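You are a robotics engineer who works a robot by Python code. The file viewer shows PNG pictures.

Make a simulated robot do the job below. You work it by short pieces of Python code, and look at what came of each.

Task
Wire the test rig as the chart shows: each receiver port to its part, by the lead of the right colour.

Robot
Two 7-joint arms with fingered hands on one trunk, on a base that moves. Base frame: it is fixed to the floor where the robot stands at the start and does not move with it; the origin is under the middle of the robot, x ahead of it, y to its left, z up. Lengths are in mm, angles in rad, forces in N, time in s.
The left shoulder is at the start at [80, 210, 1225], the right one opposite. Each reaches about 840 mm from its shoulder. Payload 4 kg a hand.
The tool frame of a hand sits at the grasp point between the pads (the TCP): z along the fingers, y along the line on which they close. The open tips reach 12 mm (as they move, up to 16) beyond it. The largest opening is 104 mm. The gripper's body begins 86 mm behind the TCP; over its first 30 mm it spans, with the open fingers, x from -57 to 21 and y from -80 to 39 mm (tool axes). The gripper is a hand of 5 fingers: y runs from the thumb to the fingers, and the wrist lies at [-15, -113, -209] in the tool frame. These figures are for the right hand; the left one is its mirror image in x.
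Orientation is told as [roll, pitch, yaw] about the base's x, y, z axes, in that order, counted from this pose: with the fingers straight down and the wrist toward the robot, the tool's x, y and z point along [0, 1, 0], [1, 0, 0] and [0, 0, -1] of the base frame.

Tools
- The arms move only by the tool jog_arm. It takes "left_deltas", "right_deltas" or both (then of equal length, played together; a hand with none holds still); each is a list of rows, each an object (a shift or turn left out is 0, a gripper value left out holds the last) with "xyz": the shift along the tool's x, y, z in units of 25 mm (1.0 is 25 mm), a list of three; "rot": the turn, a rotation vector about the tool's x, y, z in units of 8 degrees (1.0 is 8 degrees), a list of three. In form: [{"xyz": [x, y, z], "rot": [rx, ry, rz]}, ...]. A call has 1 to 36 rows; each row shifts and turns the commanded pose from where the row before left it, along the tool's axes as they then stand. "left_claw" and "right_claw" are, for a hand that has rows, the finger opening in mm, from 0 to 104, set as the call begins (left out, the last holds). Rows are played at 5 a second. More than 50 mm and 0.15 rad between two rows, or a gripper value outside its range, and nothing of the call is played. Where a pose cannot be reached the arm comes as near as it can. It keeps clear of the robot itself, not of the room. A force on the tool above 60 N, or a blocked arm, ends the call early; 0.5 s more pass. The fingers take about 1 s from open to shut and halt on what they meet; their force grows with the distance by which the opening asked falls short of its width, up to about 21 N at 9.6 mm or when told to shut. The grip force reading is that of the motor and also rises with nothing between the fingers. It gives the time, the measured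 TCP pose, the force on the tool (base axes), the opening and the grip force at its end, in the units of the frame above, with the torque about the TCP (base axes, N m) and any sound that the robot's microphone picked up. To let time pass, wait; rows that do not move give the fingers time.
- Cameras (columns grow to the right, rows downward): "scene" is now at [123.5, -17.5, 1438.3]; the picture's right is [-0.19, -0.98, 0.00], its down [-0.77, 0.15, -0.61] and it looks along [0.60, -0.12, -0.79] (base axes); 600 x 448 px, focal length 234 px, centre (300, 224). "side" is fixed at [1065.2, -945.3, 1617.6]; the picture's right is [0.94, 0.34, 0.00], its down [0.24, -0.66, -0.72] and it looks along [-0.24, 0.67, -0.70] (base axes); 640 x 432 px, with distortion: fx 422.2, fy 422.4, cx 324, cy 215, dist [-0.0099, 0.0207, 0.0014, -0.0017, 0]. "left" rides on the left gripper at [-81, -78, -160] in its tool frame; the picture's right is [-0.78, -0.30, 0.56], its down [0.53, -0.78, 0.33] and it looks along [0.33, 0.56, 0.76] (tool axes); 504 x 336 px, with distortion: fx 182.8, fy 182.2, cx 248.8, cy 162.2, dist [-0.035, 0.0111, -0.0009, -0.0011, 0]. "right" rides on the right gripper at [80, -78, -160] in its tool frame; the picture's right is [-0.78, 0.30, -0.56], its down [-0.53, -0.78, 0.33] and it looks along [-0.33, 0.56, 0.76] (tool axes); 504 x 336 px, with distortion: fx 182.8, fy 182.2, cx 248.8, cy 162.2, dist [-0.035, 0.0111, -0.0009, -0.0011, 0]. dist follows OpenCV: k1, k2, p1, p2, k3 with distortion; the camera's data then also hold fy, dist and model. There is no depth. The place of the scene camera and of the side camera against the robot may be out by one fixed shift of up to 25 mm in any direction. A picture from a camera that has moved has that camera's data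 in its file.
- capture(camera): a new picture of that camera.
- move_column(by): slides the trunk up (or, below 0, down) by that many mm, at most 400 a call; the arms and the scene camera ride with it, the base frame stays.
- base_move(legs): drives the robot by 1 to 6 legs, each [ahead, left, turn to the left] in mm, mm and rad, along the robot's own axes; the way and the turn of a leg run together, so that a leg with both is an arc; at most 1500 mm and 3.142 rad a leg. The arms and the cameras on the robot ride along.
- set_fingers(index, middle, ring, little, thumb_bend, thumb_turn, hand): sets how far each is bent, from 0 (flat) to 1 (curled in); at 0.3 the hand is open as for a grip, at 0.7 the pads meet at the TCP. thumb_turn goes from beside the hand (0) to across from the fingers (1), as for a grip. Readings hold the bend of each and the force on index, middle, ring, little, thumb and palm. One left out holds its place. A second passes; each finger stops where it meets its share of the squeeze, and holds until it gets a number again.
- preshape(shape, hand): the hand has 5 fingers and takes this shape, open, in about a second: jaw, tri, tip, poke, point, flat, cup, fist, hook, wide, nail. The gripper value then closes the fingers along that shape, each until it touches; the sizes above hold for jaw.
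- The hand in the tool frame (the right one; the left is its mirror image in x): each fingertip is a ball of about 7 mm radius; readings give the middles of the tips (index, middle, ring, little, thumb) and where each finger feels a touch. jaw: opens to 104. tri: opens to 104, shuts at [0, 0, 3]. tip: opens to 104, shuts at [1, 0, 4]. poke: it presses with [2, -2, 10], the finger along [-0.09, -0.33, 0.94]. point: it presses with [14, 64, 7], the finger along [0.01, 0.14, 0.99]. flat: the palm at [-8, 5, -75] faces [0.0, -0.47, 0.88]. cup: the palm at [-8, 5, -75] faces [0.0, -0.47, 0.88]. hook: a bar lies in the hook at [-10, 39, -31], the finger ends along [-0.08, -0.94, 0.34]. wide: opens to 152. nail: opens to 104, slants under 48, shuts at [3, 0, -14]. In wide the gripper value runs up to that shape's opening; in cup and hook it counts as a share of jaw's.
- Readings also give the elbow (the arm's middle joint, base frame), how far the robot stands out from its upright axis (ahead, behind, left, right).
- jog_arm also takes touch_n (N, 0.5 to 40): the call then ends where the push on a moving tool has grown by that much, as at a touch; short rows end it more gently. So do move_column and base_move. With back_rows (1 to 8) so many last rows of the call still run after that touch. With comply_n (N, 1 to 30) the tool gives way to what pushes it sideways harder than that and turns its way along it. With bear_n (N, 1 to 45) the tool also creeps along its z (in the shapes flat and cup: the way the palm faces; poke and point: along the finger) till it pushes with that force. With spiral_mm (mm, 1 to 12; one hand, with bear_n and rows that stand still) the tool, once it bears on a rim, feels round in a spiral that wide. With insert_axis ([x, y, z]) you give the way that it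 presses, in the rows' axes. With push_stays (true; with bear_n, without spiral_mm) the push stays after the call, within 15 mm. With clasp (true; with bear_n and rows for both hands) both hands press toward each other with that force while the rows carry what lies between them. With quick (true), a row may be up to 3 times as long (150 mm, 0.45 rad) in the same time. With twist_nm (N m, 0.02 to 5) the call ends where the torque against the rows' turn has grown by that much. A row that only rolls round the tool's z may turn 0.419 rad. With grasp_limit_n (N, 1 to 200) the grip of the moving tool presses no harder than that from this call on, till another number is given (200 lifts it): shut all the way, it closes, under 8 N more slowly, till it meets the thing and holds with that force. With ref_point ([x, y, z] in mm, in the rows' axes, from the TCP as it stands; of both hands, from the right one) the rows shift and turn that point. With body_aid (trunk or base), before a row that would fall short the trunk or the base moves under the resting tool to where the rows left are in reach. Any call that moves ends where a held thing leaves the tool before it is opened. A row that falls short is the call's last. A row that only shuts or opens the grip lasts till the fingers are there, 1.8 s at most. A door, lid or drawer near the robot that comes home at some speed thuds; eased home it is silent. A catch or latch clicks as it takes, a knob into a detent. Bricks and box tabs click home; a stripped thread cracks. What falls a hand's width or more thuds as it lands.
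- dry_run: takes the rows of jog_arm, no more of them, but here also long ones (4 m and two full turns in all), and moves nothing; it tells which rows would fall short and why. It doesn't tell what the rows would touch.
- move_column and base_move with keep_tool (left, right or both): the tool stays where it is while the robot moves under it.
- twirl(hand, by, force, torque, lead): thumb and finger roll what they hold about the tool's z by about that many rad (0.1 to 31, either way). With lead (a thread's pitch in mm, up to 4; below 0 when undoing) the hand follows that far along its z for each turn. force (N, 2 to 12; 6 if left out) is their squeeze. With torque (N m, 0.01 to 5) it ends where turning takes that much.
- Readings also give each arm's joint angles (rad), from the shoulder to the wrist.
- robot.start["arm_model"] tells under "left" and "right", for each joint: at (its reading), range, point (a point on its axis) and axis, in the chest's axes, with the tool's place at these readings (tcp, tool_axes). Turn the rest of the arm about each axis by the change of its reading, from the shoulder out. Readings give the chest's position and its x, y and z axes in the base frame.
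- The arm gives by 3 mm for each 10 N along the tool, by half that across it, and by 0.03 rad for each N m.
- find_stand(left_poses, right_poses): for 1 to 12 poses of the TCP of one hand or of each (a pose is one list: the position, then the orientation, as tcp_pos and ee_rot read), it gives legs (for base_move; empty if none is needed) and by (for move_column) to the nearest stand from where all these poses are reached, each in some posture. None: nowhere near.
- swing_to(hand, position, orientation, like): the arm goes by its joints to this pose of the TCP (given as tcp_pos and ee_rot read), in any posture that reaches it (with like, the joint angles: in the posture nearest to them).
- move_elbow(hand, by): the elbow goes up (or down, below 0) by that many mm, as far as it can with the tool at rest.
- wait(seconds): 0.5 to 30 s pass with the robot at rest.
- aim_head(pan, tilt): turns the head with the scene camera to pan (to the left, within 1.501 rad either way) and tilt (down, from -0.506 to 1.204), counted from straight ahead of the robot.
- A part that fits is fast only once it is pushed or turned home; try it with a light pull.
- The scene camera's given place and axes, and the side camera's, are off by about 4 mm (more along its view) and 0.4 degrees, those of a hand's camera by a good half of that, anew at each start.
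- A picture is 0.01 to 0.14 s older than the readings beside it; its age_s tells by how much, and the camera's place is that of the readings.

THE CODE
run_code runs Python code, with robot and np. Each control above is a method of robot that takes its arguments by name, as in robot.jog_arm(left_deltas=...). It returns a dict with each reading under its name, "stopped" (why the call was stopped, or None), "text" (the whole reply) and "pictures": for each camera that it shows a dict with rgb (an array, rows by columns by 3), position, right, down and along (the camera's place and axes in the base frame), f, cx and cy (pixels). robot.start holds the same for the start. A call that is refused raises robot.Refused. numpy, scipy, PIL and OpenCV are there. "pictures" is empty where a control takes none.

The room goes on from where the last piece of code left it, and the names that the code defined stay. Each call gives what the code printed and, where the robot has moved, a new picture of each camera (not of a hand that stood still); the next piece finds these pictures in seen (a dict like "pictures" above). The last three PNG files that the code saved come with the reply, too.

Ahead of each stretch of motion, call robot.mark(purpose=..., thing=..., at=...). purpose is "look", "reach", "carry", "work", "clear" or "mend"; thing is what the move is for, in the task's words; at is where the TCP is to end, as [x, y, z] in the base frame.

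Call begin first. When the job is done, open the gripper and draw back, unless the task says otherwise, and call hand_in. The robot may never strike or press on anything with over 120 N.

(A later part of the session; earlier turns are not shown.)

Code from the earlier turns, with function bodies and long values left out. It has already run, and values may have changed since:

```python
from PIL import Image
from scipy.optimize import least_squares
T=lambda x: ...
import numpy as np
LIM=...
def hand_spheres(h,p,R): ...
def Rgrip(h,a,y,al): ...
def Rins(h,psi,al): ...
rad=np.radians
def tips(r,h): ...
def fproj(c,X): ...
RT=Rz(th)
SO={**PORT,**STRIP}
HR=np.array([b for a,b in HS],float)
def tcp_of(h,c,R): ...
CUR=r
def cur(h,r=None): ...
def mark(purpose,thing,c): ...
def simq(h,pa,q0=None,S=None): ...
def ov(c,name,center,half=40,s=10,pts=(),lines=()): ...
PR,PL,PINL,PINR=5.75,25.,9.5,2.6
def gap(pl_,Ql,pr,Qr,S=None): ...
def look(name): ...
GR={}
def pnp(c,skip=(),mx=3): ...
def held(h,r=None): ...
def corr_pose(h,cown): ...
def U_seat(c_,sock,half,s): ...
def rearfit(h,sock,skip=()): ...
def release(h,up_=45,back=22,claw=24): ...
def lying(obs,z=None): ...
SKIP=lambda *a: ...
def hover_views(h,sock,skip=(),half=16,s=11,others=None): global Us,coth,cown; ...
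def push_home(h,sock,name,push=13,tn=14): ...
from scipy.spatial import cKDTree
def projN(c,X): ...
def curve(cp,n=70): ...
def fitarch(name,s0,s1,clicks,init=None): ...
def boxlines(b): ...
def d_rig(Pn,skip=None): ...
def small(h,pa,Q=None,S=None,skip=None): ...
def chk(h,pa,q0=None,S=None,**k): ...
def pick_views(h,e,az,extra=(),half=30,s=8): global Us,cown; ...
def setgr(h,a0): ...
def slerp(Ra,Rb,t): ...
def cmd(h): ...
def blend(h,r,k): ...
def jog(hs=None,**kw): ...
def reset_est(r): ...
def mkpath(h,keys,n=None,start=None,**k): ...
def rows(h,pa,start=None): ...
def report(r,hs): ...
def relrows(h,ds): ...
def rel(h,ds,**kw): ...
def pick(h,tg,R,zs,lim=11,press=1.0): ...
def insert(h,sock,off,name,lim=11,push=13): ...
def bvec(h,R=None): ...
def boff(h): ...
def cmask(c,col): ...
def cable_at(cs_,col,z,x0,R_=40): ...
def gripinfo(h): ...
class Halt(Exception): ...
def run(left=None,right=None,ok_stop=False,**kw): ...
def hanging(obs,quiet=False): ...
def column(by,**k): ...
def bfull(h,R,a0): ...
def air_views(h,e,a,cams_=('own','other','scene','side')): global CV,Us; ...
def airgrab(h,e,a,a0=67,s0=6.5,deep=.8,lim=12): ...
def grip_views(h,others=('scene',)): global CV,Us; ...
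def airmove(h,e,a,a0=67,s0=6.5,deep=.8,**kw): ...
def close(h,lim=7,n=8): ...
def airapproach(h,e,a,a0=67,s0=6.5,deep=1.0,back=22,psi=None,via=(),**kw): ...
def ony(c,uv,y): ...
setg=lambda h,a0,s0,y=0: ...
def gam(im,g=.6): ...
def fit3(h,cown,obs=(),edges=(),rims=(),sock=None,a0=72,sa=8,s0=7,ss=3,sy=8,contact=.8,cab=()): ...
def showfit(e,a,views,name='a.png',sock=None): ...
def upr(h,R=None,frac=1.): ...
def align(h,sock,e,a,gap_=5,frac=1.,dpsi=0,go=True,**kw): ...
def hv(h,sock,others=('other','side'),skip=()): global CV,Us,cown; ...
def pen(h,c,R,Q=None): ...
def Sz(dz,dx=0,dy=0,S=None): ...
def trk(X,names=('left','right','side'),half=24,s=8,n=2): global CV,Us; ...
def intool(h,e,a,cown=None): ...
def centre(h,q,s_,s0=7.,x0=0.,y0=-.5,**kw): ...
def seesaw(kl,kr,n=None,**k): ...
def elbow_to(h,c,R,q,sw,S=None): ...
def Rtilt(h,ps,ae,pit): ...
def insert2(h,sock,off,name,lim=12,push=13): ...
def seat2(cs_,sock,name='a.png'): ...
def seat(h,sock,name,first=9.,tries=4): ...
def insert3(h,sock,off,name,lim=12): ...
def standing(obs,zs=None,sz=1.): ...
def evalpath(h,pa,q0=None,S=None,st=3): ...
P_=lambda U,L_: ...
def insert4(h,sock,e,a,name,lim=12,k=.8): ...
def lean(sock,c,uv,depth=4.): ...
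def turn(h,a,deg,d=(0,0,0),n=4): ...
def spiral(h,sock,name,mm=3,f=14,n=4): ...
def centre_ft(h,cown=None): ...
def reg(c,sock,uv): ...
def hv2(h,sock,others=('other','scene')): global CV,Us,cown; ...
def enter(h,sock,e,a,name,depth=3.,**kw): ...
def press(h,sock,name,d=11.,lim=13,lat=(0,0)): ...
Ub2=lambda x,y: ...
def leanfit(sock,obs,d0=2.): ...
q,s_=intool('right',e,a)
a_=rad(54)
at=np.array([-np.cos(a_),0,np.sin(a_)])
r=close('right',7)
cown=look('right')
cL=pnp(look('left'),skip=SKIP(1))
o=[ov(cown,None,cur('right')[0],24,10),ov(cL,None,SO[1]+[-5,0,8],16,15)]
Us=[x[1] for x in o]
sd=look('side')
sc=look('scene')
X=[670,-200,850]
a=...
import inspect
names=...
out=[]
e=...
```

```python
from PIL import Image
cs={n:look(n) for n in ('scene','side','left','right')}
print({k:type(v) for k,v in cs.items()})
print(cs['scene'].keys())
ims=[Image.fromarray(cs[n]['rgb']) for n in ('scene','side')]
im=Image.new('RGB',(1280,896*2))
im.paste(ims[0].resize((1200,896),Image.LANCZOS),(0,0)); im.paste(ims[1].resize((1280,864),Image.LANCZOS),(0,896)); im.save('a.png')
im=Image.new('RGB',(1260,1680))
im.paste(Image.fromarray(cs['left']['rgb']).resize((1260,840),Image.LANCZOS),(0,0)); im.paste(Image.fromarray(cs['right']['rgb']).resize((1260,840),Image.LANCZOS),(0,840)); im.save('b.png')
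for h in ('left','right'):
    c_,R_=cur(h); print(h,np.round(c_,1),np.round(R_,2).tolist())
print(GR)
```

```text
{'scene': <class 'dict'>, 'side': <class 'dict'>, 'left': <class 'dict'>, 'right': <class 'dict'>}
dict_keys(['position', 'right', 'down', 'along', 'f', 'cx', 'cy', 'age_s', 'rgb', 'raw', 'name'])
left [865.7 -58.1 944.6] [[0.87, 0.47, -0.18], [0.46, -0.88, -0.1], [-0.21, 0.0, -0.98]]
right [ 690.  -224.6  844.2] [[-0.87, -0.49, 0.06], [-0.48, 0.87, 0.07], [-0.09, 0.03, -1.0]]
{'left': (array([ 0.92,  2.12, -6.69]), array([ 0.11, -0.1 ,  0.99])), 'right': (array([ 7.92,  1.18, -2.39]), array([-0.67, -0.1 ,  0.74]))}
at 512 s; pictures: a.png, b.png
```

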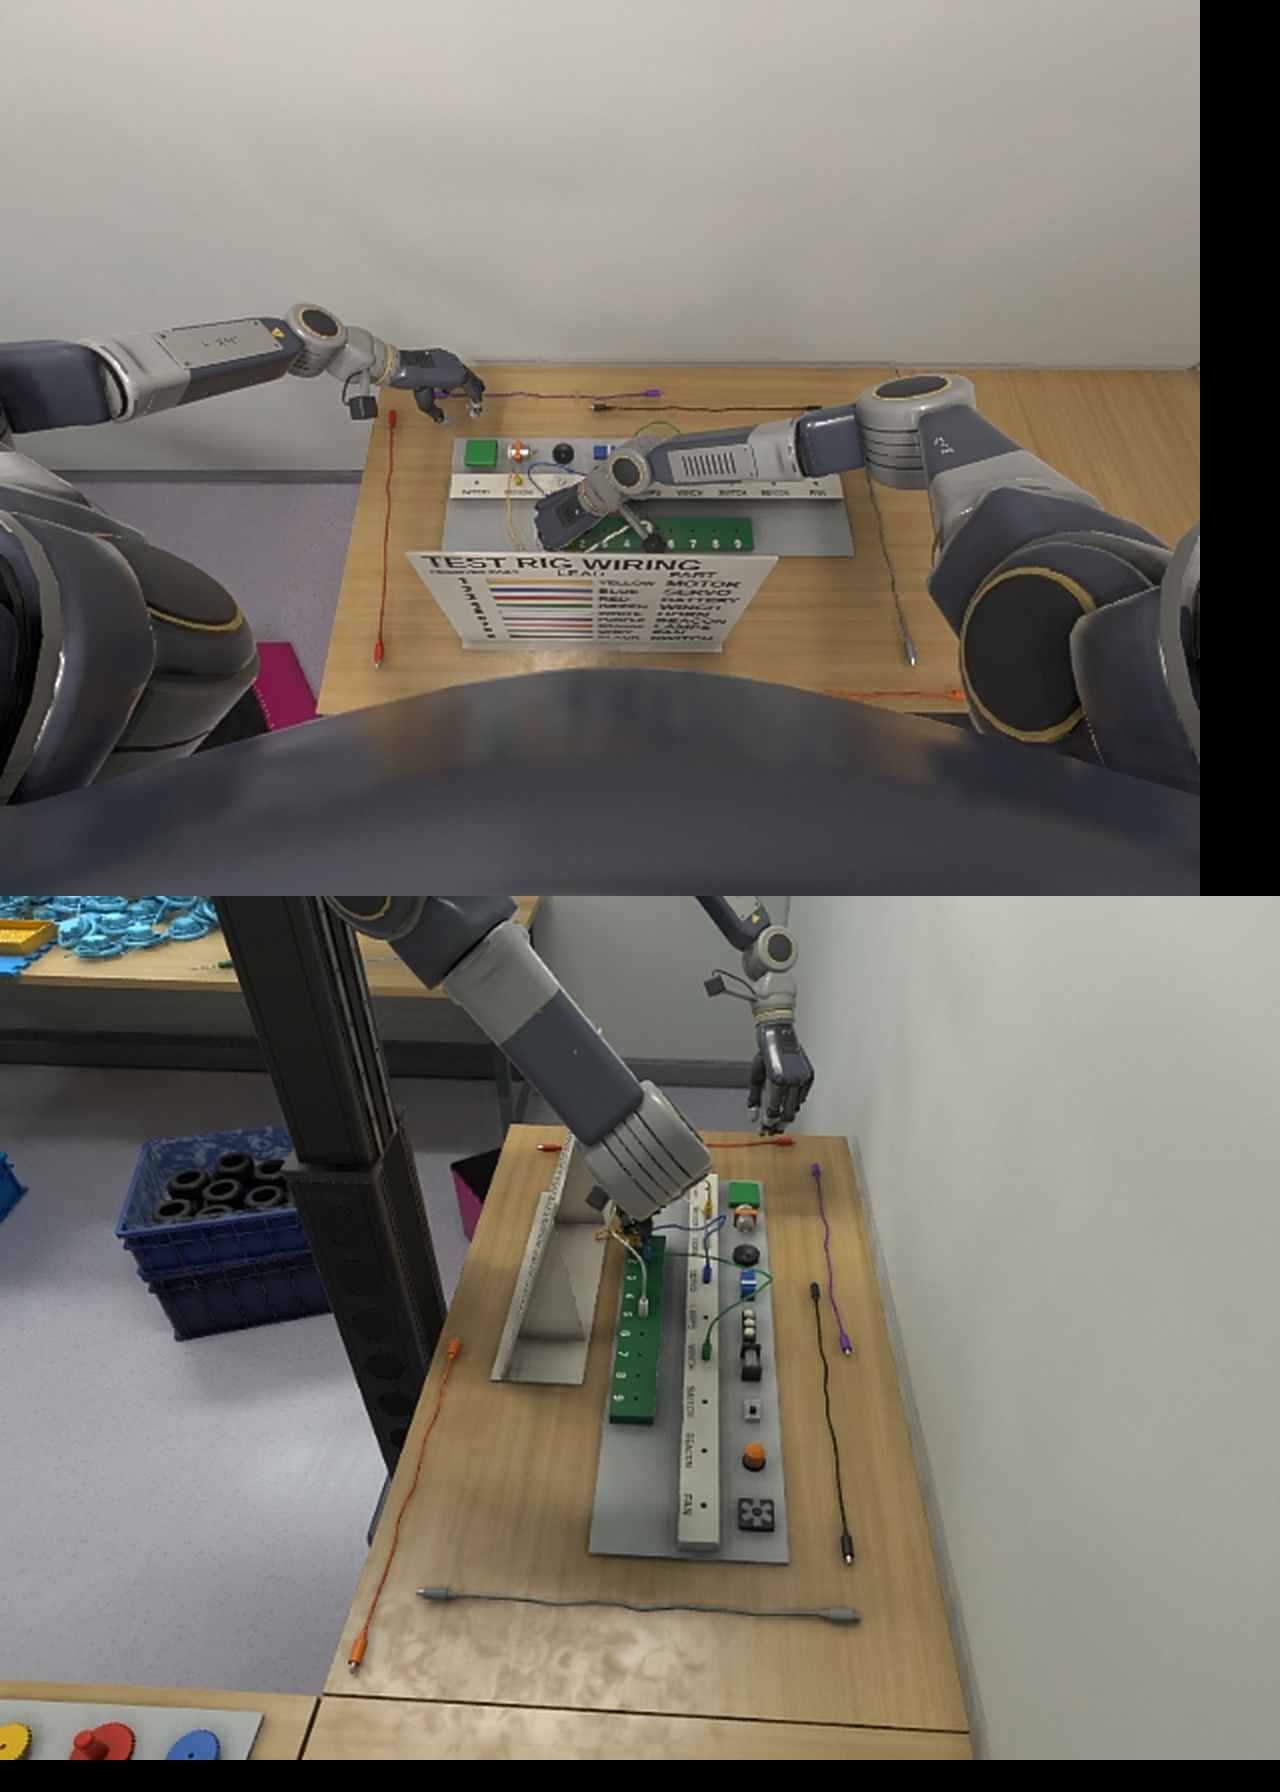

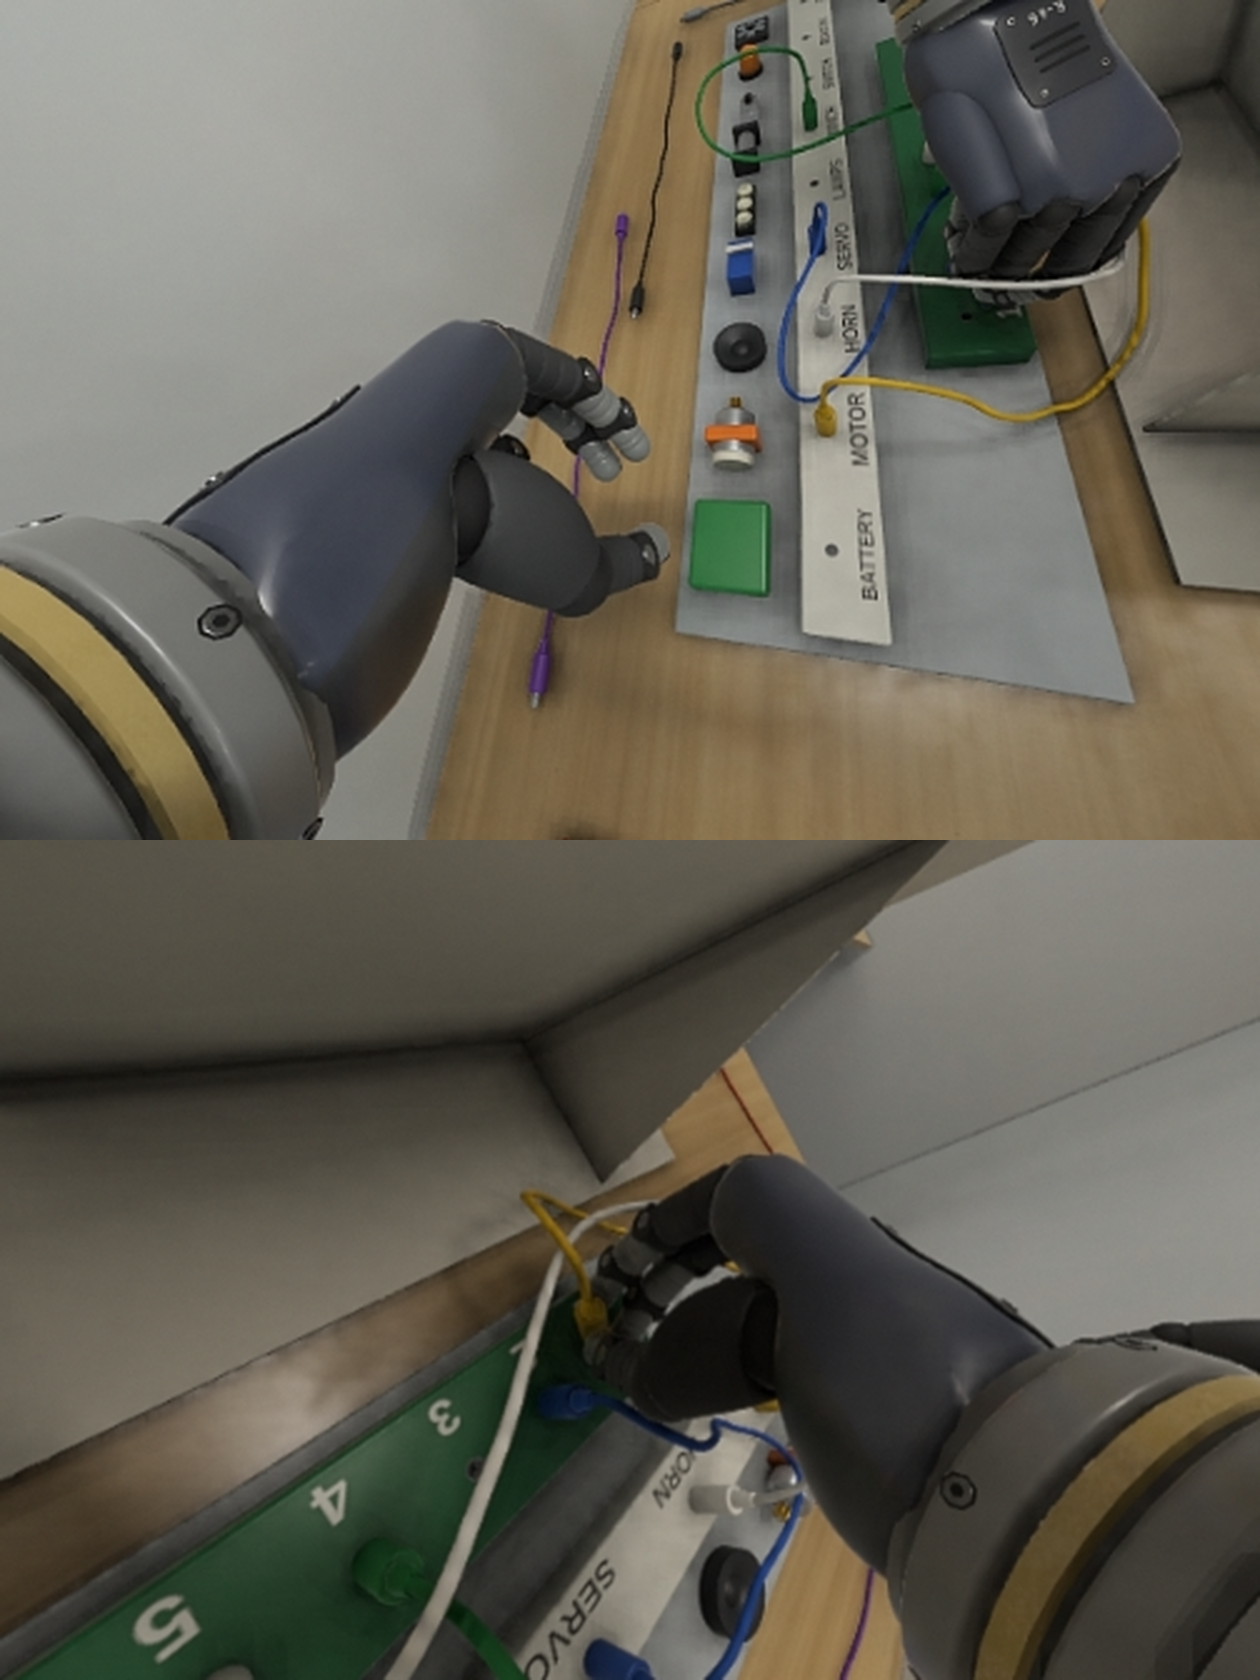

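```python
import itertools,time
print(CUR['left_fingertips'],CUR['right_fingertips'],CUR['right_touch'],CUR['right_finger forces'])
print(np.round(CUR['left_joint angles'],2),np.round(CUR['right_joint angles'],2))
t0=time.time();res_=[]
cR0,RR0=cmd('right')
for (x,y,z),pr_ in itertools.product([(860,-100,940),(820,-100,950),(860,-160,940),(880,-60,940),(840,-200,950)],[20,45,70]):
    c1=np.array([x,y,z],float);R1=Rins('right',rad(pr_),rad(52));R2_=Rins('right',rad(pr_),rad(65))
    pa=mkpath('right',[(cR0+[8,2,70],slerp(RR0,Rins('right',rad(100),rad(65)),.7)),(c1,R1)])
    d1,Q1=evalpath('right',pa)
    pb=mkpath('right',[(c1,R2_)],start=pa[-1]);Q2=simq('right',pb,Q1[-1])
    for dl,al_ in itertools.product([0,25,45],[15]):
        cl=c1+[0,0,65];RL=Rins('left',rad(-pr_+dl),rad(al_));bl=RL[:,2]
        pl_=mkpath('left',[(cl-bl*50,RL),(cl,RL)]);d2,QL=evalpath('left',pl_)
        g=gap(pl_[-1:],QL[-1:],pb[-1:],Q2[-1:])
        print((x,y,z),pr_,dl,'R',{k:d1[k] for k in('j2','jm','arm','hcl','err')},'L',{k:d2[k] for k in('j2','jm','q6','arm','body','hcl','err')},'gap',g)
print(time.time()-t0)
```

```text
[ 0.33  0.78 -2.14  1.23  1.67 -0.47 -1.39]
(860, -100, 940) 20 0 R {'j2': 1.23, 'jm': 0.1, 'arm': 66, 'hcl': 0, 'err': 0.0} L {'j2': 1.27, 'jm': -0.01, 'q6': 0.53, 'arm': 66, 'body': 151, 'hcl': 88, 'err': 0.0} gap 5
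(860, -100, 940) 20 25 R {'j2': 1.23, 'jm': 0.1, 'arm': 66, 'hcl': 0, 'err': 0.0} L {'j2': 1.27, 'jm': 0.31, 'q6': 0.67, 'arm': 135, 'body': 179, 'hcl': 101, 'err': 0.0} gap 6
(860, -100, 940) 20 45 R {'j2': 1.23, 'jm': 0.1, 'arm': 66, 'hcl': 0, 'err': 0.0} L {'j2': 1.27, 'jm': 0.31, 'q6': 0.68, 'arm': 102, 'body': 169, 'hcl': 82, 'err': 0.0} gap -3
(860, -100, 940) 45 0 R {'j2': 0.93, 'jm': 0.44, 'arm': 66, 'hcl': 0, 'err': 0.0} L {'j2': 1.27, 'jm': -0.01, 'q6': 0.5, 'arm': -8, 'body': 145, 'hcl': 2, 'err': 24.9} gap 5
(860, -100, 940) 45 25 R {'j2': 0.93, 'jm': 0.44, 'arm': 66, 'hcl': 0, 'err': 0.0} L {'j2': 1.27, 'jm': -0.01, 'q6': 0.53, 'arm': 66, 'body': 151, 'hcl': 88, 'err': 0.0} gap 6
(860, -100, 940) 45 45 R {'j2': 0.93, 'jm': 0.44, 'arm': 66, 'hcl': 0, 'err': 0.0} L {'j2': 1.27, 'jm': 0.31, 'q6': 0.67, 'arm': 135, 'body': 178, 'hcl': 104, 'err': 0.0} gap -3
(860, -100, 940) 70 0 R {'j2': 0.98, 'jm': 0.03, 'arm': 48, 'hcl': 0, 'err': 0.0} L {'j2': 1.27, 'jm': -0.0, 'q6': 0.41, 'arm': -47, 'body': 103, 'hcl': -50, 'err': 65.4} gap 5
(860, -100, 940) 70 25 R {'j2': 0.98, 'jm': 0.03, 'arm': 48, 'hcl': 0, 'err': 0.0} L {'j2': 1.27, 'jm': -0.01, 'q6': 0.5, 'arm': -8, 'body': 145, 'hcl': 2, 'err': 24.9} gap 6
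(860, -100, 940) 70 45 R {'j2': 0.98, 'jm': 0.03, 'arm': 48, 'hcl': 0, 'err': 0.0} L {'j2': 1.27, 'jm': -0.01, 'q6': 0.48, 'arm': 43, 'body': 156, 'hcl': 71, 'err': 0.0} gap -3
(820, -100, 950) 20 0 R {'j2': 1.29, 'jm': 0.03, 'arm': 66, 'hcl': 0, 'err': 0.0} L {'j2': 1.27, 'jm': -0.01, 'q6': 0.56, 'arm': 56, 'body': 171, 'hcl': 68, 'err': 0.0} gap 5
(820, -100, 950) 20 25 R {'j2': 1.29, 'jm': 0.03, 'arm': 66, 'hcl': 0, 'err': 0.0} L {'j2': 1.27, 'jm': 0.27, 'q6': 0.67, 'arm': 136, 'body': 186, 'hcl': 106, 'err': 0.0} gap 6
(820, -100, 950) 20 45 R {'j2': 1.29, 'jm': 0.03, 'arm': 66, 'hcl': 0, 'err': 0.0} L {'j2': 1.27, 'jm': 0.31, 'q6': 0.68, 'arm': 114, 'body': 183, 'hcl': 95, 'err': 0.0} gap -3
(820, -100, 950) 45 0 R {'j2': 0.93, 'jm': 0.44, 'arm': 66, 'hcl': 0, 'err': 0.0} L {'j2': 1.27, 'jm': -0.01, 'q6': 0.53, 'arm': 0, 'body': 152, 'hcl': -16, 'err': 67.3} gap 5
(820, -100, 950) 45 25 R {'j2': 0.93, 'jm': 0.44, 'arm': 66, 'hcl': 0, 'err': 0.0} L {'j2': 1.27, 'jm': -0.01, 'q6': 0.56, 'arm': 56, 'body': 171, 'hcl': 68, 'err': 0.0} gap 6
(820, -100, 950) 45 45 R {'j2': 0.93, 'jm': 0.44, 'arm': 66, 'hcl': 0, 'err': 0.0} L {'j2': 1.27, 'jm': 0.24, 'q6': 0.67, 'arm': 129, 'body': 183, 'hcl': 106, 'err': 0.0} gap -3
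(820, -100, 950) 70 0 R {'j2': 0.94, 'jm': 0.43, 'arm': 66, 'hcl': 0, 'err': 0.0} L {'j2': 1.27, 'jm': -0.0, 'q6': 0.43, 'arm': -46, 'body': 110, 'hcl': -52, 'err': 108.6} gap 5
(820, -100, 950) 70 25 R {'j2': 0.94, 'jm': 0.43, 'arm': 66, 'hcl': 0, 'err': 0.0} L {'j2': 1.27, 'jm': -0.01, 'q6': 0.53, 'arm': 0, 'body': 152, 'hcl': -16, 'err': 67.3} gap 6
(820, -100, 950) 70 45 R {'j2': 0.94, 'jm': 0.43, 'arm': 66, 'hcl': 0, 'err': 0.0} L {'j2': 1.27, 'jm': -0.01, 'q6': 0.54, 'arm': 40, 'body': 170, 'hcl': 51, 'err': 6.0} gap -3
(860, -160, 940) 20 0 R {'j2': 1.2, 'jm': 0.13, 'arm': 66, 'hcl': 0, 'err': 0.0} L {'j2': 1.27, 'jm': -0.01, 'q6': 0.41, 'arm': 13, 'body': 140, 'hcl': 50, 'err': 0.0} gap 5
(860, -160, 940) 20 25 R {'j2': 1.2, 'jm': 0.13, 'arm': 66, 'hcl': 0, 'err': 0.0} L {'j2': 1.27, 'jm': 0.31, 'q6': 0.67, 'arm': 117, 'body': 171, 'hcl': 101, 'err': 0.0} gap 6
(860, -160, 940) 20 45 R {'j2': 1.2, 'jm': 0.13, 'arm': 66, 'hcl': 0, 'err': 0.0} L {'j2': 1.27, 'jm': 0.31, 'q6': 0.68, 'arm': 102, 'body': 166, 'hcl': 82, 'err': 0.0} gap -3
(860, -160, 940) 45 0 R {'j2': 0.93, 'jm': 0.44, 'arm': 66, 'hcl': 0, 'err': 0.0} L {'j2': 1.27, 'jm': -0.01, 'q6': 0.47, 'arm': -30, 'body': 121, 'hcl': -36, 'err': 47.3} gap 5
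(860, -160, 940) 45 25 R {'j2': 0.93, 'jm': 0.44, 'arm': 66, 'hcl': 0, 'err': 0.0} L {'j2': 1.27, 'jm': -0.01, 'q6': 0.41, 'arm': 13, 'body': 140, 'hcl': 50, 'err': 0.0} gap 6
(860, -160, 940) 45 45 R {'j2': 0.93, 'jm': 0.44, 'arm': 66, 'hcl': 0, 'err': 0.0} L {'j2': 1.27, 'jm': 0.31, 'q6': 0.67, 'arm': 99, 'body': 168, 'hcl': 104, 'err': 0.0} gap -3
(860, -160, 940) 70 0 R {'j2': 0.94, 'jm': 0.4, 'arm': 50, 'hcl': 0, 'err': 0.0} L {'j2': 1.27, 'jm': -0.01, 'q6': 0.39, 'arm': -54, 'body': 99, 'hcl': -53, 'err': 0.0} gap 5
(860, -160, 940) 70 25 R {'j2': 0.94, 'jm': 0.4, 'arm': 50, 'hcl': 0, 'err': 0.0} L {'j2': 1.27, 'jm': -0.01, 'q6': 0.47, 'arm': -30, 'body': 121, 'hcl': -36, 'err': 47.3} gap 6
(860, -160, 940) 70 45 R {'j2': 0.94, 'jm': 0.4, 'arm': 50, 'hcl': 0, 'err': 0.0} L {'j2': 1.27, 'jm': -0.01, 'q6': 0.39, 'arm': -6, 'body': 142, 'hcl': 34, 'err': 0.0} gap -3
(880, -60, 940) 20 0 R {'j2': 1.22, 'jm': 0.11, 'arm': 66, 'hcl': 0, 'err': 0.0} L {'j2': 1.27, 'jm': 0.09, 'q6': 0.61, 'arm': 112, 'body': 161, 'hcl': 106, 'err': 0.0} gap 5
(880, -60, 940) 20 25 R {'j2': 1.22, 'jm': 0.11, 'arm': 66, 'hcl': 0, 'err': 0.0} L {'j2': 1.27, 'jm': 0.31, 'q6': 0.68, 'arm': 128, 'body': 179, 'hcl': 92, 'err': 0.0} gap 6
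(880, -60, 940) 20 45 R {'j2': 1.22, 'jm': 0.11, 'arm': 66, 'hcl': 0, 'err': 0.0} L {'j2': 1.27, 'jm': -0.0, 'q6': 0.69, 'arm': 86, 'body': 150, 'hcl': 66, 'err': 0.0} gap -3
(880, -60, 940) 45 0 R {'j2': 0.93, 'jm': 0.44, 'arm': 66, 'hcl': 0, 'err': 0.0} L {'j2': 1.27, 'jm': -0.01, 'q6': 0.52, 'arm': 10, 'body': 155, 'hcl': 45, 'err': 0.0} gap 5
(880, -60, 940) 45 25 R {'j2': 0.93, 'jm': 0.44, 'arm': 66, 'hcl': 0, 'err': 0.0} L {'j2': 1.27, 'jm': 0.09, 'q6': 0.61, 'arm': 112, 'body': 161, 'hcl': 106, 'err': 0.0} gap 6
(880, -60, 940) 45 45 R {'j2': 0.93, 'jm': 0.44, 'arm': 66, 'hcl': 0, 'err': 0.0} L {'j2': 1.27, 'jm': 0.31, 'q6': 0.67, 'arm': 135, 'body': 180, 'hcl': 98, 'err': 0.0} gap -3
(880, -60, 940) 70 0 R {'j2': 1.01, 'jm': 0.03, 'arm': 53, 'hcl': 0, 'err': 30.0} L {'j2': 1.27, 'jm': -0.01, 'q6': 0.43, 'arm': -32, 'body': 119, 'hcl': -37, 'err': 33.1} gap 5
(880, -60, 940) 70 25 R {'j2': 1.01, 'jm': 0.03, 'arm': 53, 'hcl': 0, 'err': 30.0} L {'j2': 1.27, 'jm': -0.01, 'q6': 0.52, 'arm': 10, 'body': 155, 'hcl': 45, 'err': 0.0} gap 6
(880, -60, 940) 70 45 R {'j2': 1.01, 'jm': 0.03, 'arm': 53, 'hcl': 0, 'err': 30.0} L {'j2': 1.27, 'jm': -0.01, 'q6': 0.53, 'arm': 91, 'body': 151, 'hcl': 106, 'err': 0.0} gap -3
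(840, -200, 950) 20 0 R {'j2': 1.23, 'jm': 0.08, 'arm': 66, 'hcl': 0, 'err': 0.0} L {'j2': 1.27, 'jm': -0.01, 'q6': 0.35, 'arm': -21, 'body': 140, 'hcl': 21, 'err': 0.0} gap 5
(840, -200, 950) 20 25 R {'j2': 1.23, 'jm': 0.08, 'arm': 66, 'hcl': 0, 'err': 0.0} L {'j2': 1.27, 'jm': 0.31, 'q6': 0.62, 'arm': 79, 'body': 168, 'hcl': 103, 'err': 0.0} gap 6
(840, -200, 950) 20 45 R {'j2': 1.23, 'jm': 0.08, 'arm': 66, 'hcl': 0, 'err': 0.0} L {'j2': 1.27, 'jm': 0.31, 'q6': 0.68, 'arm': 113, 'body': 169, 'hcl': 94, 'err': 0.0} gap -3
(840, -200, 950) 45 0 R {'j2': 0.93, 'jm': 0.44, 'arm': 66, 'hcl': 0, 'err': 0.0} L {'j2': 1.27, 'jm': -0.01, 'q6': 0.46, 'arm': -50, 'body': 111, 'hcl': -49, 'err': 74.4} gap 5
(840, -200, 950) 45 25 R {'j2': 0.93, 'jm': 0.44, 'arm': 66, 'hcl': 0, 'err': 0.0} L {'j2': 1.27, 'jm': -0.01, 'q6': 0.35, 'arm': -21, 'body': 140, 'hcl': 21, 'err': 0.0} gap 6
(840, -200, 950) 45 45 R {'j2': 0.93, 'jm': 0.44, 'arm': 66, 'hcl': 0, 'err': 0.0} L {'j2': 1.27, 'jm': 0.27, 'q6': 0.55, 'arm': 58, 'body': 163, 'hcl': 86, 'err': 0.0} gap -3
(840, -200, 950) 70 0 R {'j2': 0.93, 'jm': 0.43, 'arm': 66, 'hcl': 0, 'err': 0.0} L {'j2': 1.27, 'jm': -0.01, 'q6': 0.37, 'arm': -50, 'body': 98, 'hcl': -49, 'err': 0.0} gap 5
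(840, -200, 950) 70 25 R {'j2': 0.93, 'jm': 0.43, 'arm': 66, 'hcl': 0, 'err': 0.0} L {'j2': 1.27, 'jm': -0.01, 'q6': 0.46, 'arm': -50, 'body': 111, 'hcl': -49, 'err': 74.4} gap 6
(840, -200, 950) 70 45 R {'j2': 0.93, 'jm': 0.43, 'arm': 66, 'hcl': 0, 'err': 0.0} L {'j2': 1.27, 'jm': -0.01, 'q6': 0.34, 'arm': -16, 'body': 136, 'hcl': 7, 'err': 16.8} gap -3
14.112897396087646
at 512 s; pictures: none, as the robot has not moved
```

```python
cR0,RR0=cmd('right')
c1=np.array([860,-110,940.]);R1=Rins('right',rad(25),rad(55))
pa=mkpath('right',[(cR0+[2,0,30],slerp(RR0,Rins('right',rad(100),rad(60)),.15)),(cR0+[16,4,85],slerp(RR0,Rins('right',rad(95),rad(60)),.7)),(c1,R1)],v=20,w=.1)
d1,Q1=evalpath('right',pa);print(d1);small('right',pa,Q1)
RL=Rins('left',rad(0),rad(18));cl=c1+[0,0,62]-RL[:,2]*85
pl_=mkpath('left',[(cl,RL)],n=len(pa));d2,QL=evalpath('left',pl_);print(d2,'gap',gap(pl_,QL,pa,Q1),len(pa),cl)
assert gap(pl_,QL,pa,Q1)>15
mark('mend','yellow lead: fresh grip on its plug',c1)
r=run(left=pl_,right=pa);gripinfo('right')
```

```text
{'j2': 1.26, 'jm': 0.07, 'q6': 0.07, 'arm': 64, 'body': 115, 'hcl': 0, 'err': 0.0, 'dq': 0.25}
  rig 11@0 table 56 {'blue': '-3@0', 'white': '-6@1'}
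{'j2': 1.27, 'jm': 0.3, 'q6': 0.66, 'arm': 136, 'body': 194, 'hcl': 103, 'err': 0.0, 'dq': 0.04} gap 84 22 [ 860.    -29.16 1028.27]
left c [ 859.6  -31.8 1027.4] sw 64 jm 0.36 armcl 203 F [-0.3 -0.   0. ] w 24.5 ff [0.0, 0.0]
right c [ 859.6 -108.7  940.2] sw 155 jm 0.07 armcl 131 F [ 0.9 -0.8 -0.5] w 3.0 ff [2.4, 3.6]
  err {'left': [-0.4, -2.6, -0.9], 'right': [-0.4, 1.3, 0.2]}
  tips [[8.8, 11.5, 3.9], [-9.7, 1.9, 3.0], [-0.3, -7.9, 1.7]] touch [[8.0, 7.5, 4.2], None, None, None, [0.0, -3.1, 3.9]] [2.4, 0.0, 0.0, 0.2, 3.6, 0.1]
at 518 s; pictures: scene, right, left, side
```

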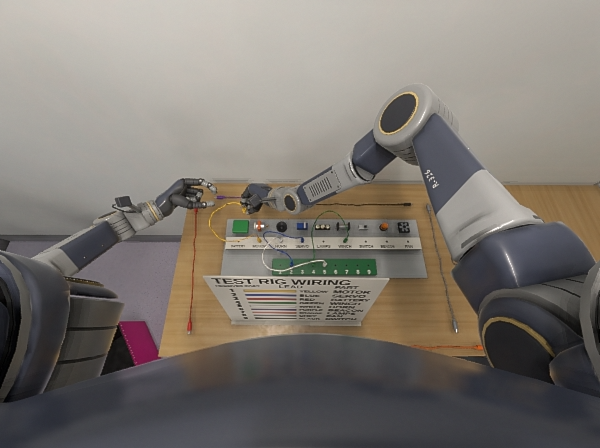

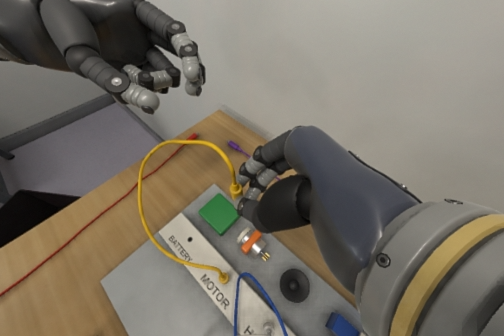

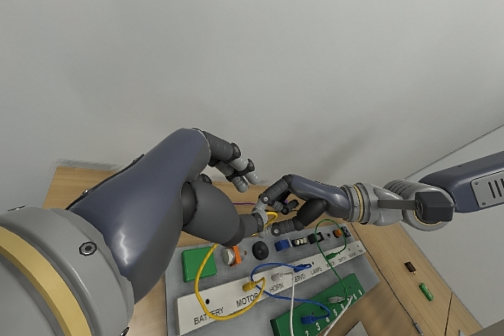

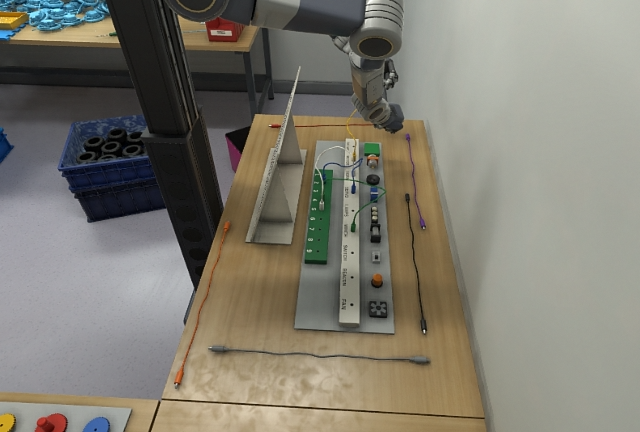

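```python
print(np.round(CUR['right_joint angles'],2),LIM.round(2).tolist())
cR=look('right');cL=look('left');cS=look('scene');cD=look('side')
X=np.array([830,-60,930.])
o=[ov(cR,None,X,80,5),ov(cL,None,X,80,5),ov(cS,None,X,40,10),ov(cD,None,X,40,10)];Us=[x[1] for x in o]
Image.fromarray(np.vstack([np.hstack([o[0][0],o[1][0]]),np.hstack([o[2][0],o[3][0]])])).save('a.png')
```

```text
[-0.18  1.26 -2.5   1.12  2.5   0.32  0.27] [[-1.87, 1.87], [-1.15, 2.16], [-2.57, 2.57], [0.03, 2.57], [-2.86, 2.86], [-2.01, 2.01], [-3.0, 3.0]]
at 518 s; pictures: a.png
```

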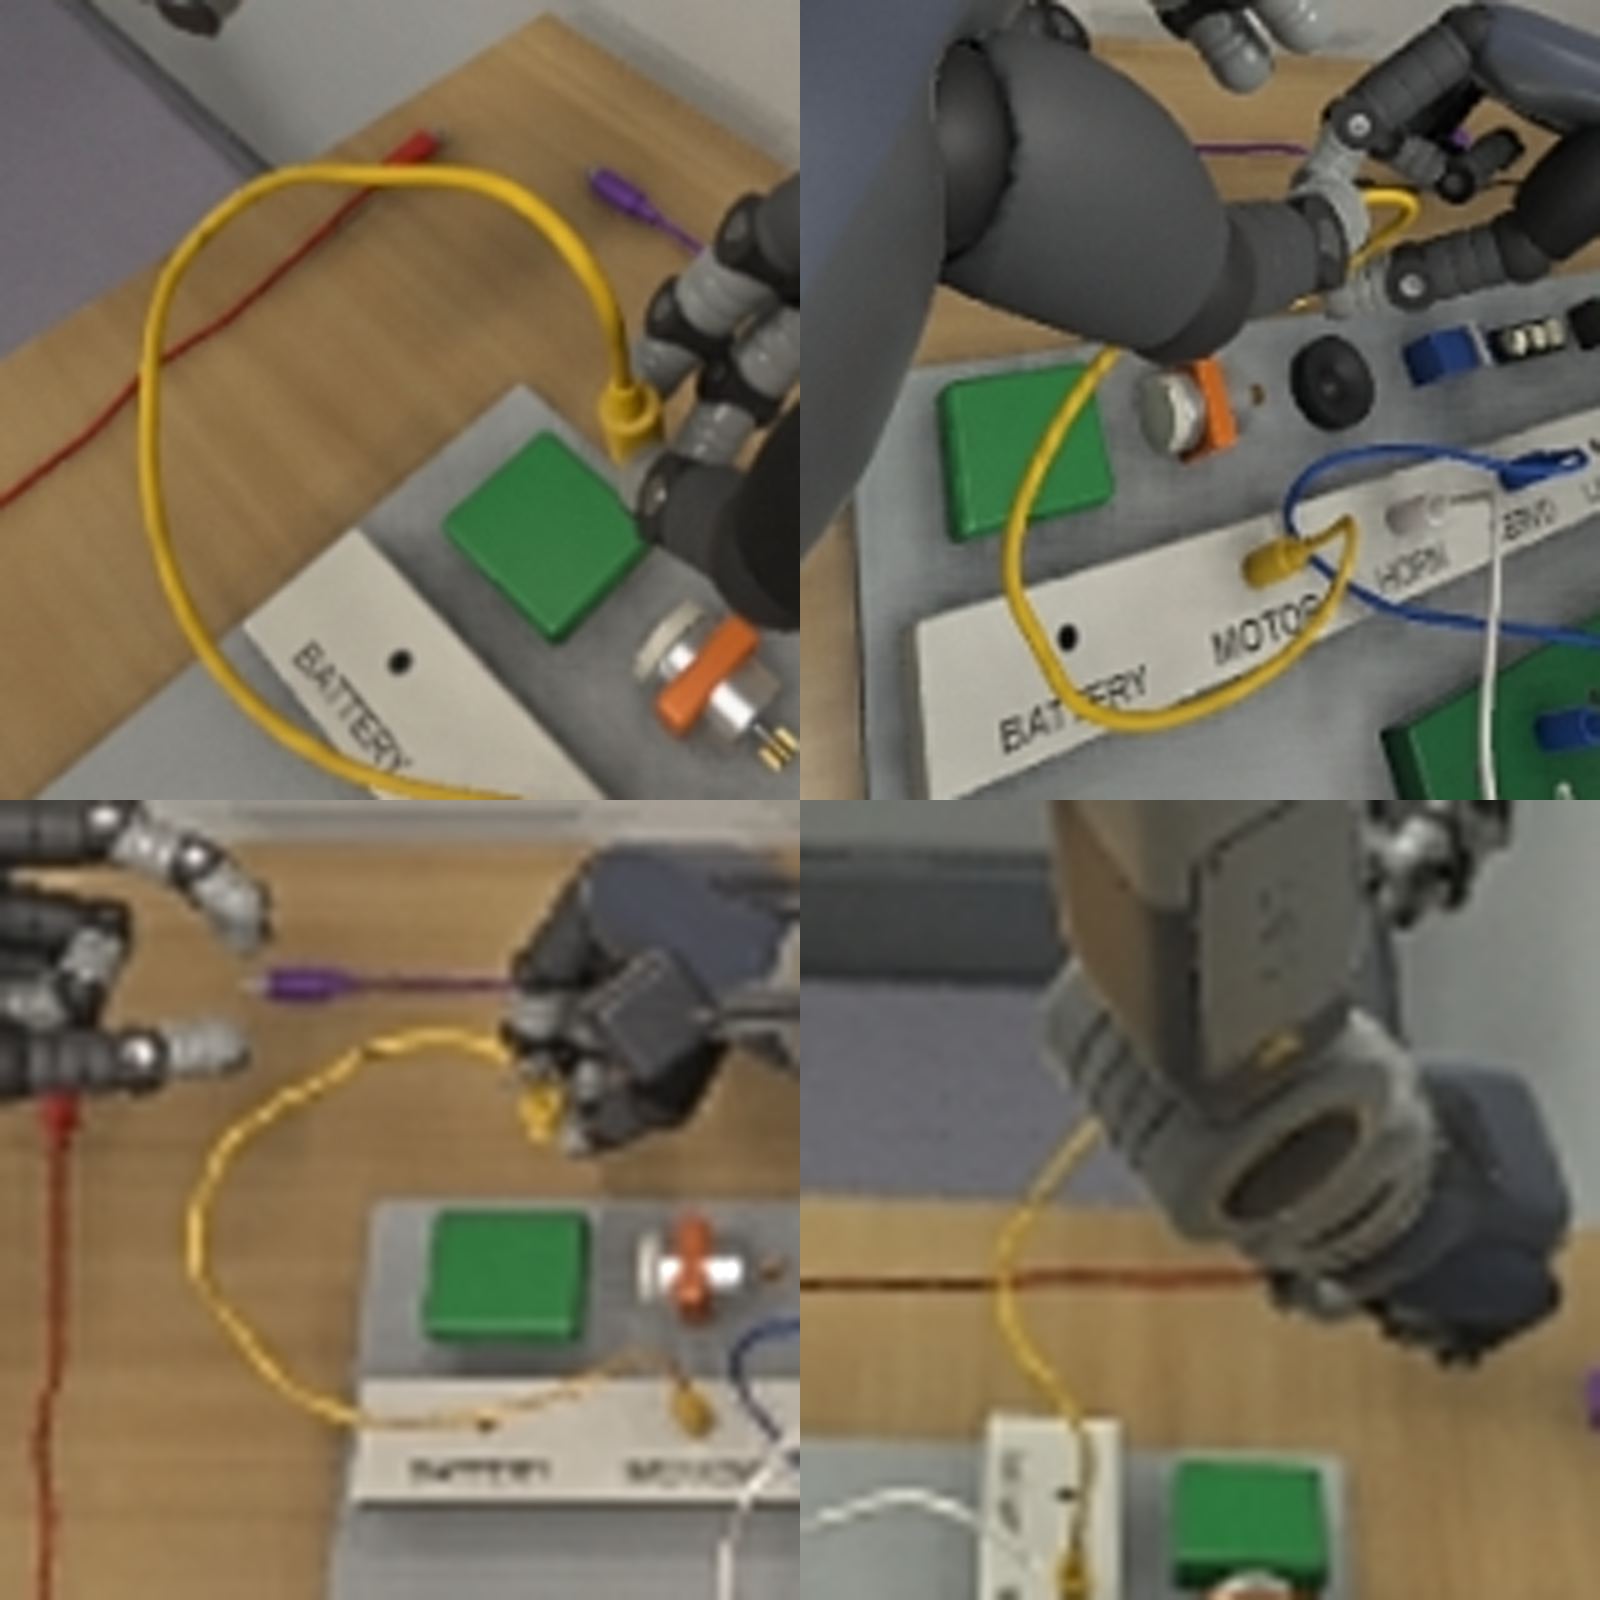

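```python
clk=[(cR,[Us[0](*p) for p in [(628,385),(615,330),(595,280),(560,230),(510,195),(450,177),(380,174),(310,172),(260,185),(205,230),(170,280),(152,350),(147,430),(155,520),(178,600),(215,665),(265,722),(330,765),(400,788)]]),
(cL,[Us[1](*p) for p in [(570,197),(600,196),(613,207),(595,228),(560,262),(305,365),(265,415),(230,475),(212,550),(222,625),(262,695),(330,722),(410,700),(480,660),(530,595),(550,530)]]),
(cS,[Us[2](*p) for p in [(500,258),(460,240),(410,240),(360,256),(300,293),(245,330),(210,375),(195,440),(215,505),(260,570),(330,615),(400,624),(480,620),(560,598),(630,560)]]),
(cD,[Us[3](*p) for p in [(290,330),(240,385),(205,450),(205,510),(240,570),(278,620),(288,680),(280,740)]])]
e_,a_=held('right');print(e_,a_)
A1=SO['MOTOR']+[0,0,PL]
def mkc(x): return curve(np.vstack([x.reshape(-1,3),A1+[0,0,22],A1]),400)
def resc(x):
    Cv=mkc(x);o=[]
    for c_,p_ in clk: o+=list(cKDTree(projN(c_,Cv)).query(p_)[0]/.6)
    o+=list((x[:3]-e_)/2);o+=list((fproj(cR,RT@x[:3])-Us[0](630,408))/.5);o+=list((x[3:6]-(x[:3]-a_*18))/4)
    sg=np.linalg.norm(np.diff(Cv,axis=0),axis=1);o.append((sg.sum()-395)/6)
    return np.r_[o,np.diff(Cv[::16],2,axis=0).ravel()/5]
x0=np.array([e_,e_-a_*18,e_+[8,10,42],e_+[8,45,45],e_+[-5,90,35],[830,25,945],[790,25,915],[775,-25,890],[785,-90,880]])
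s_=least_squares(resc,x0.ravel(),max_nfev=150);CY1=mkc(s_.x);sl_=np.r_[0,np.cumsum(np.linalg.norm(np.diff(CY1,axis=0),axis=1))]
print('rms',np.sqrt(np.mean(s_.fun[:58]**2))*.6,sl_[-1])
for d in (0,15,30,45,60,75,90,110,130,160,200,250,300):
    i=np.searchsorted(sl_,d);t=CY1[i+2]-CY1[max(i-2,0)];print(d,CY1[i].round(1),(t/np.linalg.norm(t)).round(2))
o=[ov(c_,None,X,hf,s,lines=[CY1[::4]],pts=[CY1[np.searchsorted(sl_,d)] for d in(60,120)])[0] for c_,hf,s in((cR,80,4),(cL,80,4),(cS,40,8))]
Image.fromarray(np.hstack(o)).save('a.png')
```

```text
[ 858.5  -103.6   946.74] [-0.04 -0.15 -0.99]
rms 1.0308545518251242 401.1687698918063
0 [ 857.3 -104.7  949. ] [-0.05 -0.09  0.99]
15 [ 856.6 -105.3  964.9] [-0.03  0.04  1.  ]
30 [ 856.3 -103.6  979.6] [-0.    0.21  0.98]
45 [857.  -97.6 992.8] [0.13 0.73 0.67]
60 [859.2 -83.7 993.9] [ 0.09  0.95 -0.31]
75 [859.1 -69.5 988. ] [-0.1   0.91 -0.4 ]
90 [856.4 -56.1 982.5] [-0.26  0.9  -0.34]
110 [849.7 -37.8 975.9] [-0.37  0.87 -0.31]
130 [841.9 -21.7 969.6] [-0.45  0.81 -0.38]
160 [826.9  -3.6 952.6] [-0.56  0.71 -0.43]
200 [798.1  -2.4 927.4] [-0.68 -0.35 -0.64]
250 [769.9 -33.3 902.3] [-0.33 -0.92 -0.22]
300 [769.8 -83.  905.5] [ 0.2  -0.97  0.14]
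at 518 s; pictures: a.png
```

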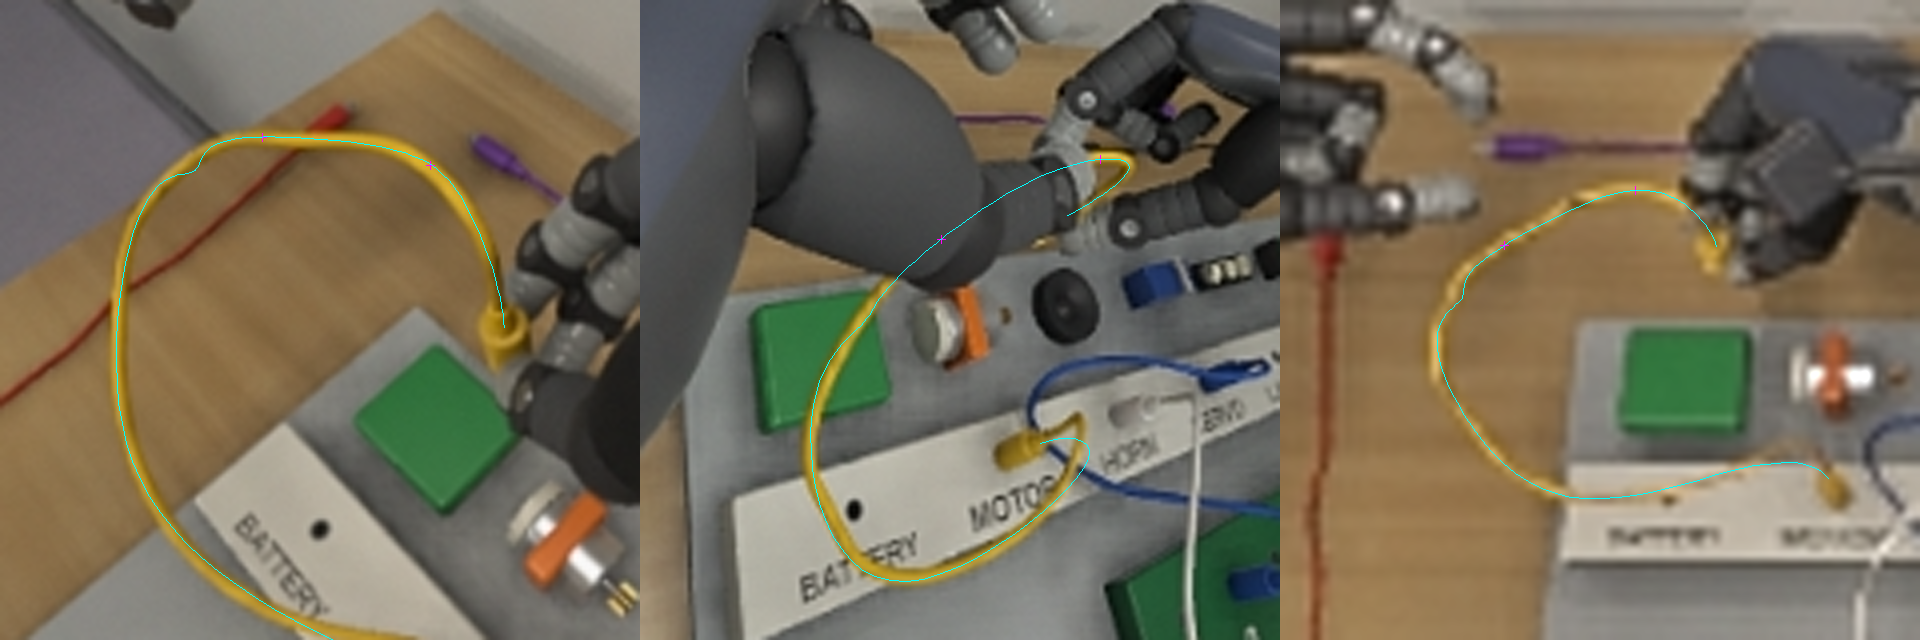

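```python
i=np.searchsorted(sl_,112);Pc=CY1[i];tC=CY1[i+10]-CY1[i-10];tC/=np.linalg.norm(tC);print(Pc,tC)
RL=Rgrip('left',tC,[.93,.36,0],rad(-10));print(RL.round(2))
pl_=mkpath('left',[(Pc-RL[:,2]*24,RL)],v=16);d2,QL=evalpath('left',pl_);print(d2,len(pl_),'gap',gap(pl_,QL,[cur('right')],[np.array(CUR['right_joint angles'])]))
dm=min((np.linalg.norm(hand_spheres('left',tcp_of('left',c,R),R)[0][:,None]-CY1[None,::4],axis=-1)-HR[:,None]).min() for c,R in pl_);print('cable clr',dm)
assert d2['err']<1 and d2['jm']>.1 and dm>3 and gap(pl_,QL,[cur('right')],[np.array(CUR['right_joint angles'])])>10
mark('mend','yellow lead: left hand holds the cable',Pc)
r=run(left=pl_)
cR=look('right');cL=look('left');cS=look('scene');cD=look('side')
o=[ov(c_,None,Pc,hf,s,lines=[CY1[::4]],pts=list(T(tips(CUR,'left'))[[0,1,4]])+[Pc]) for c_,hf,s in((cR,50,8),(cL,50,8),(cS,25,16),(cD,25,16))];Us=[x[1] for x in o]
Image.fromarray(np.vstack([np.hstack([o[0][0],o[1][0]]),np.hstack([o[2][0],o[3][0]])])).save('a.png')
```

```text
[849.32 -36.82 975.57] [-0.38  0.87 -0.32]
[[-0.35  0.92  0.18]
 [ 0.81  0.39 -0.44]
 [-0.48 -0.01 -0.88]]
{'j2': 1.24, 'jm': 0.15, 'q6': 0.03, 'arm': 85, 'body': 196, 'hcl': 104, 'err': 0.0, 'dq': 0.21} 9 gap 81
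cable clr 20.68923606594058
left c [845.7 -26.6 998.1] sw 80 jm 0.15 armcl 85 F [-0.7  0.1 -0.9] w 24.5 ff [0.1, 0.1]
  err {'left': [0.7, -0.4, 1.4]}
at 520 s; pictures: scene, left, side, a.png
```

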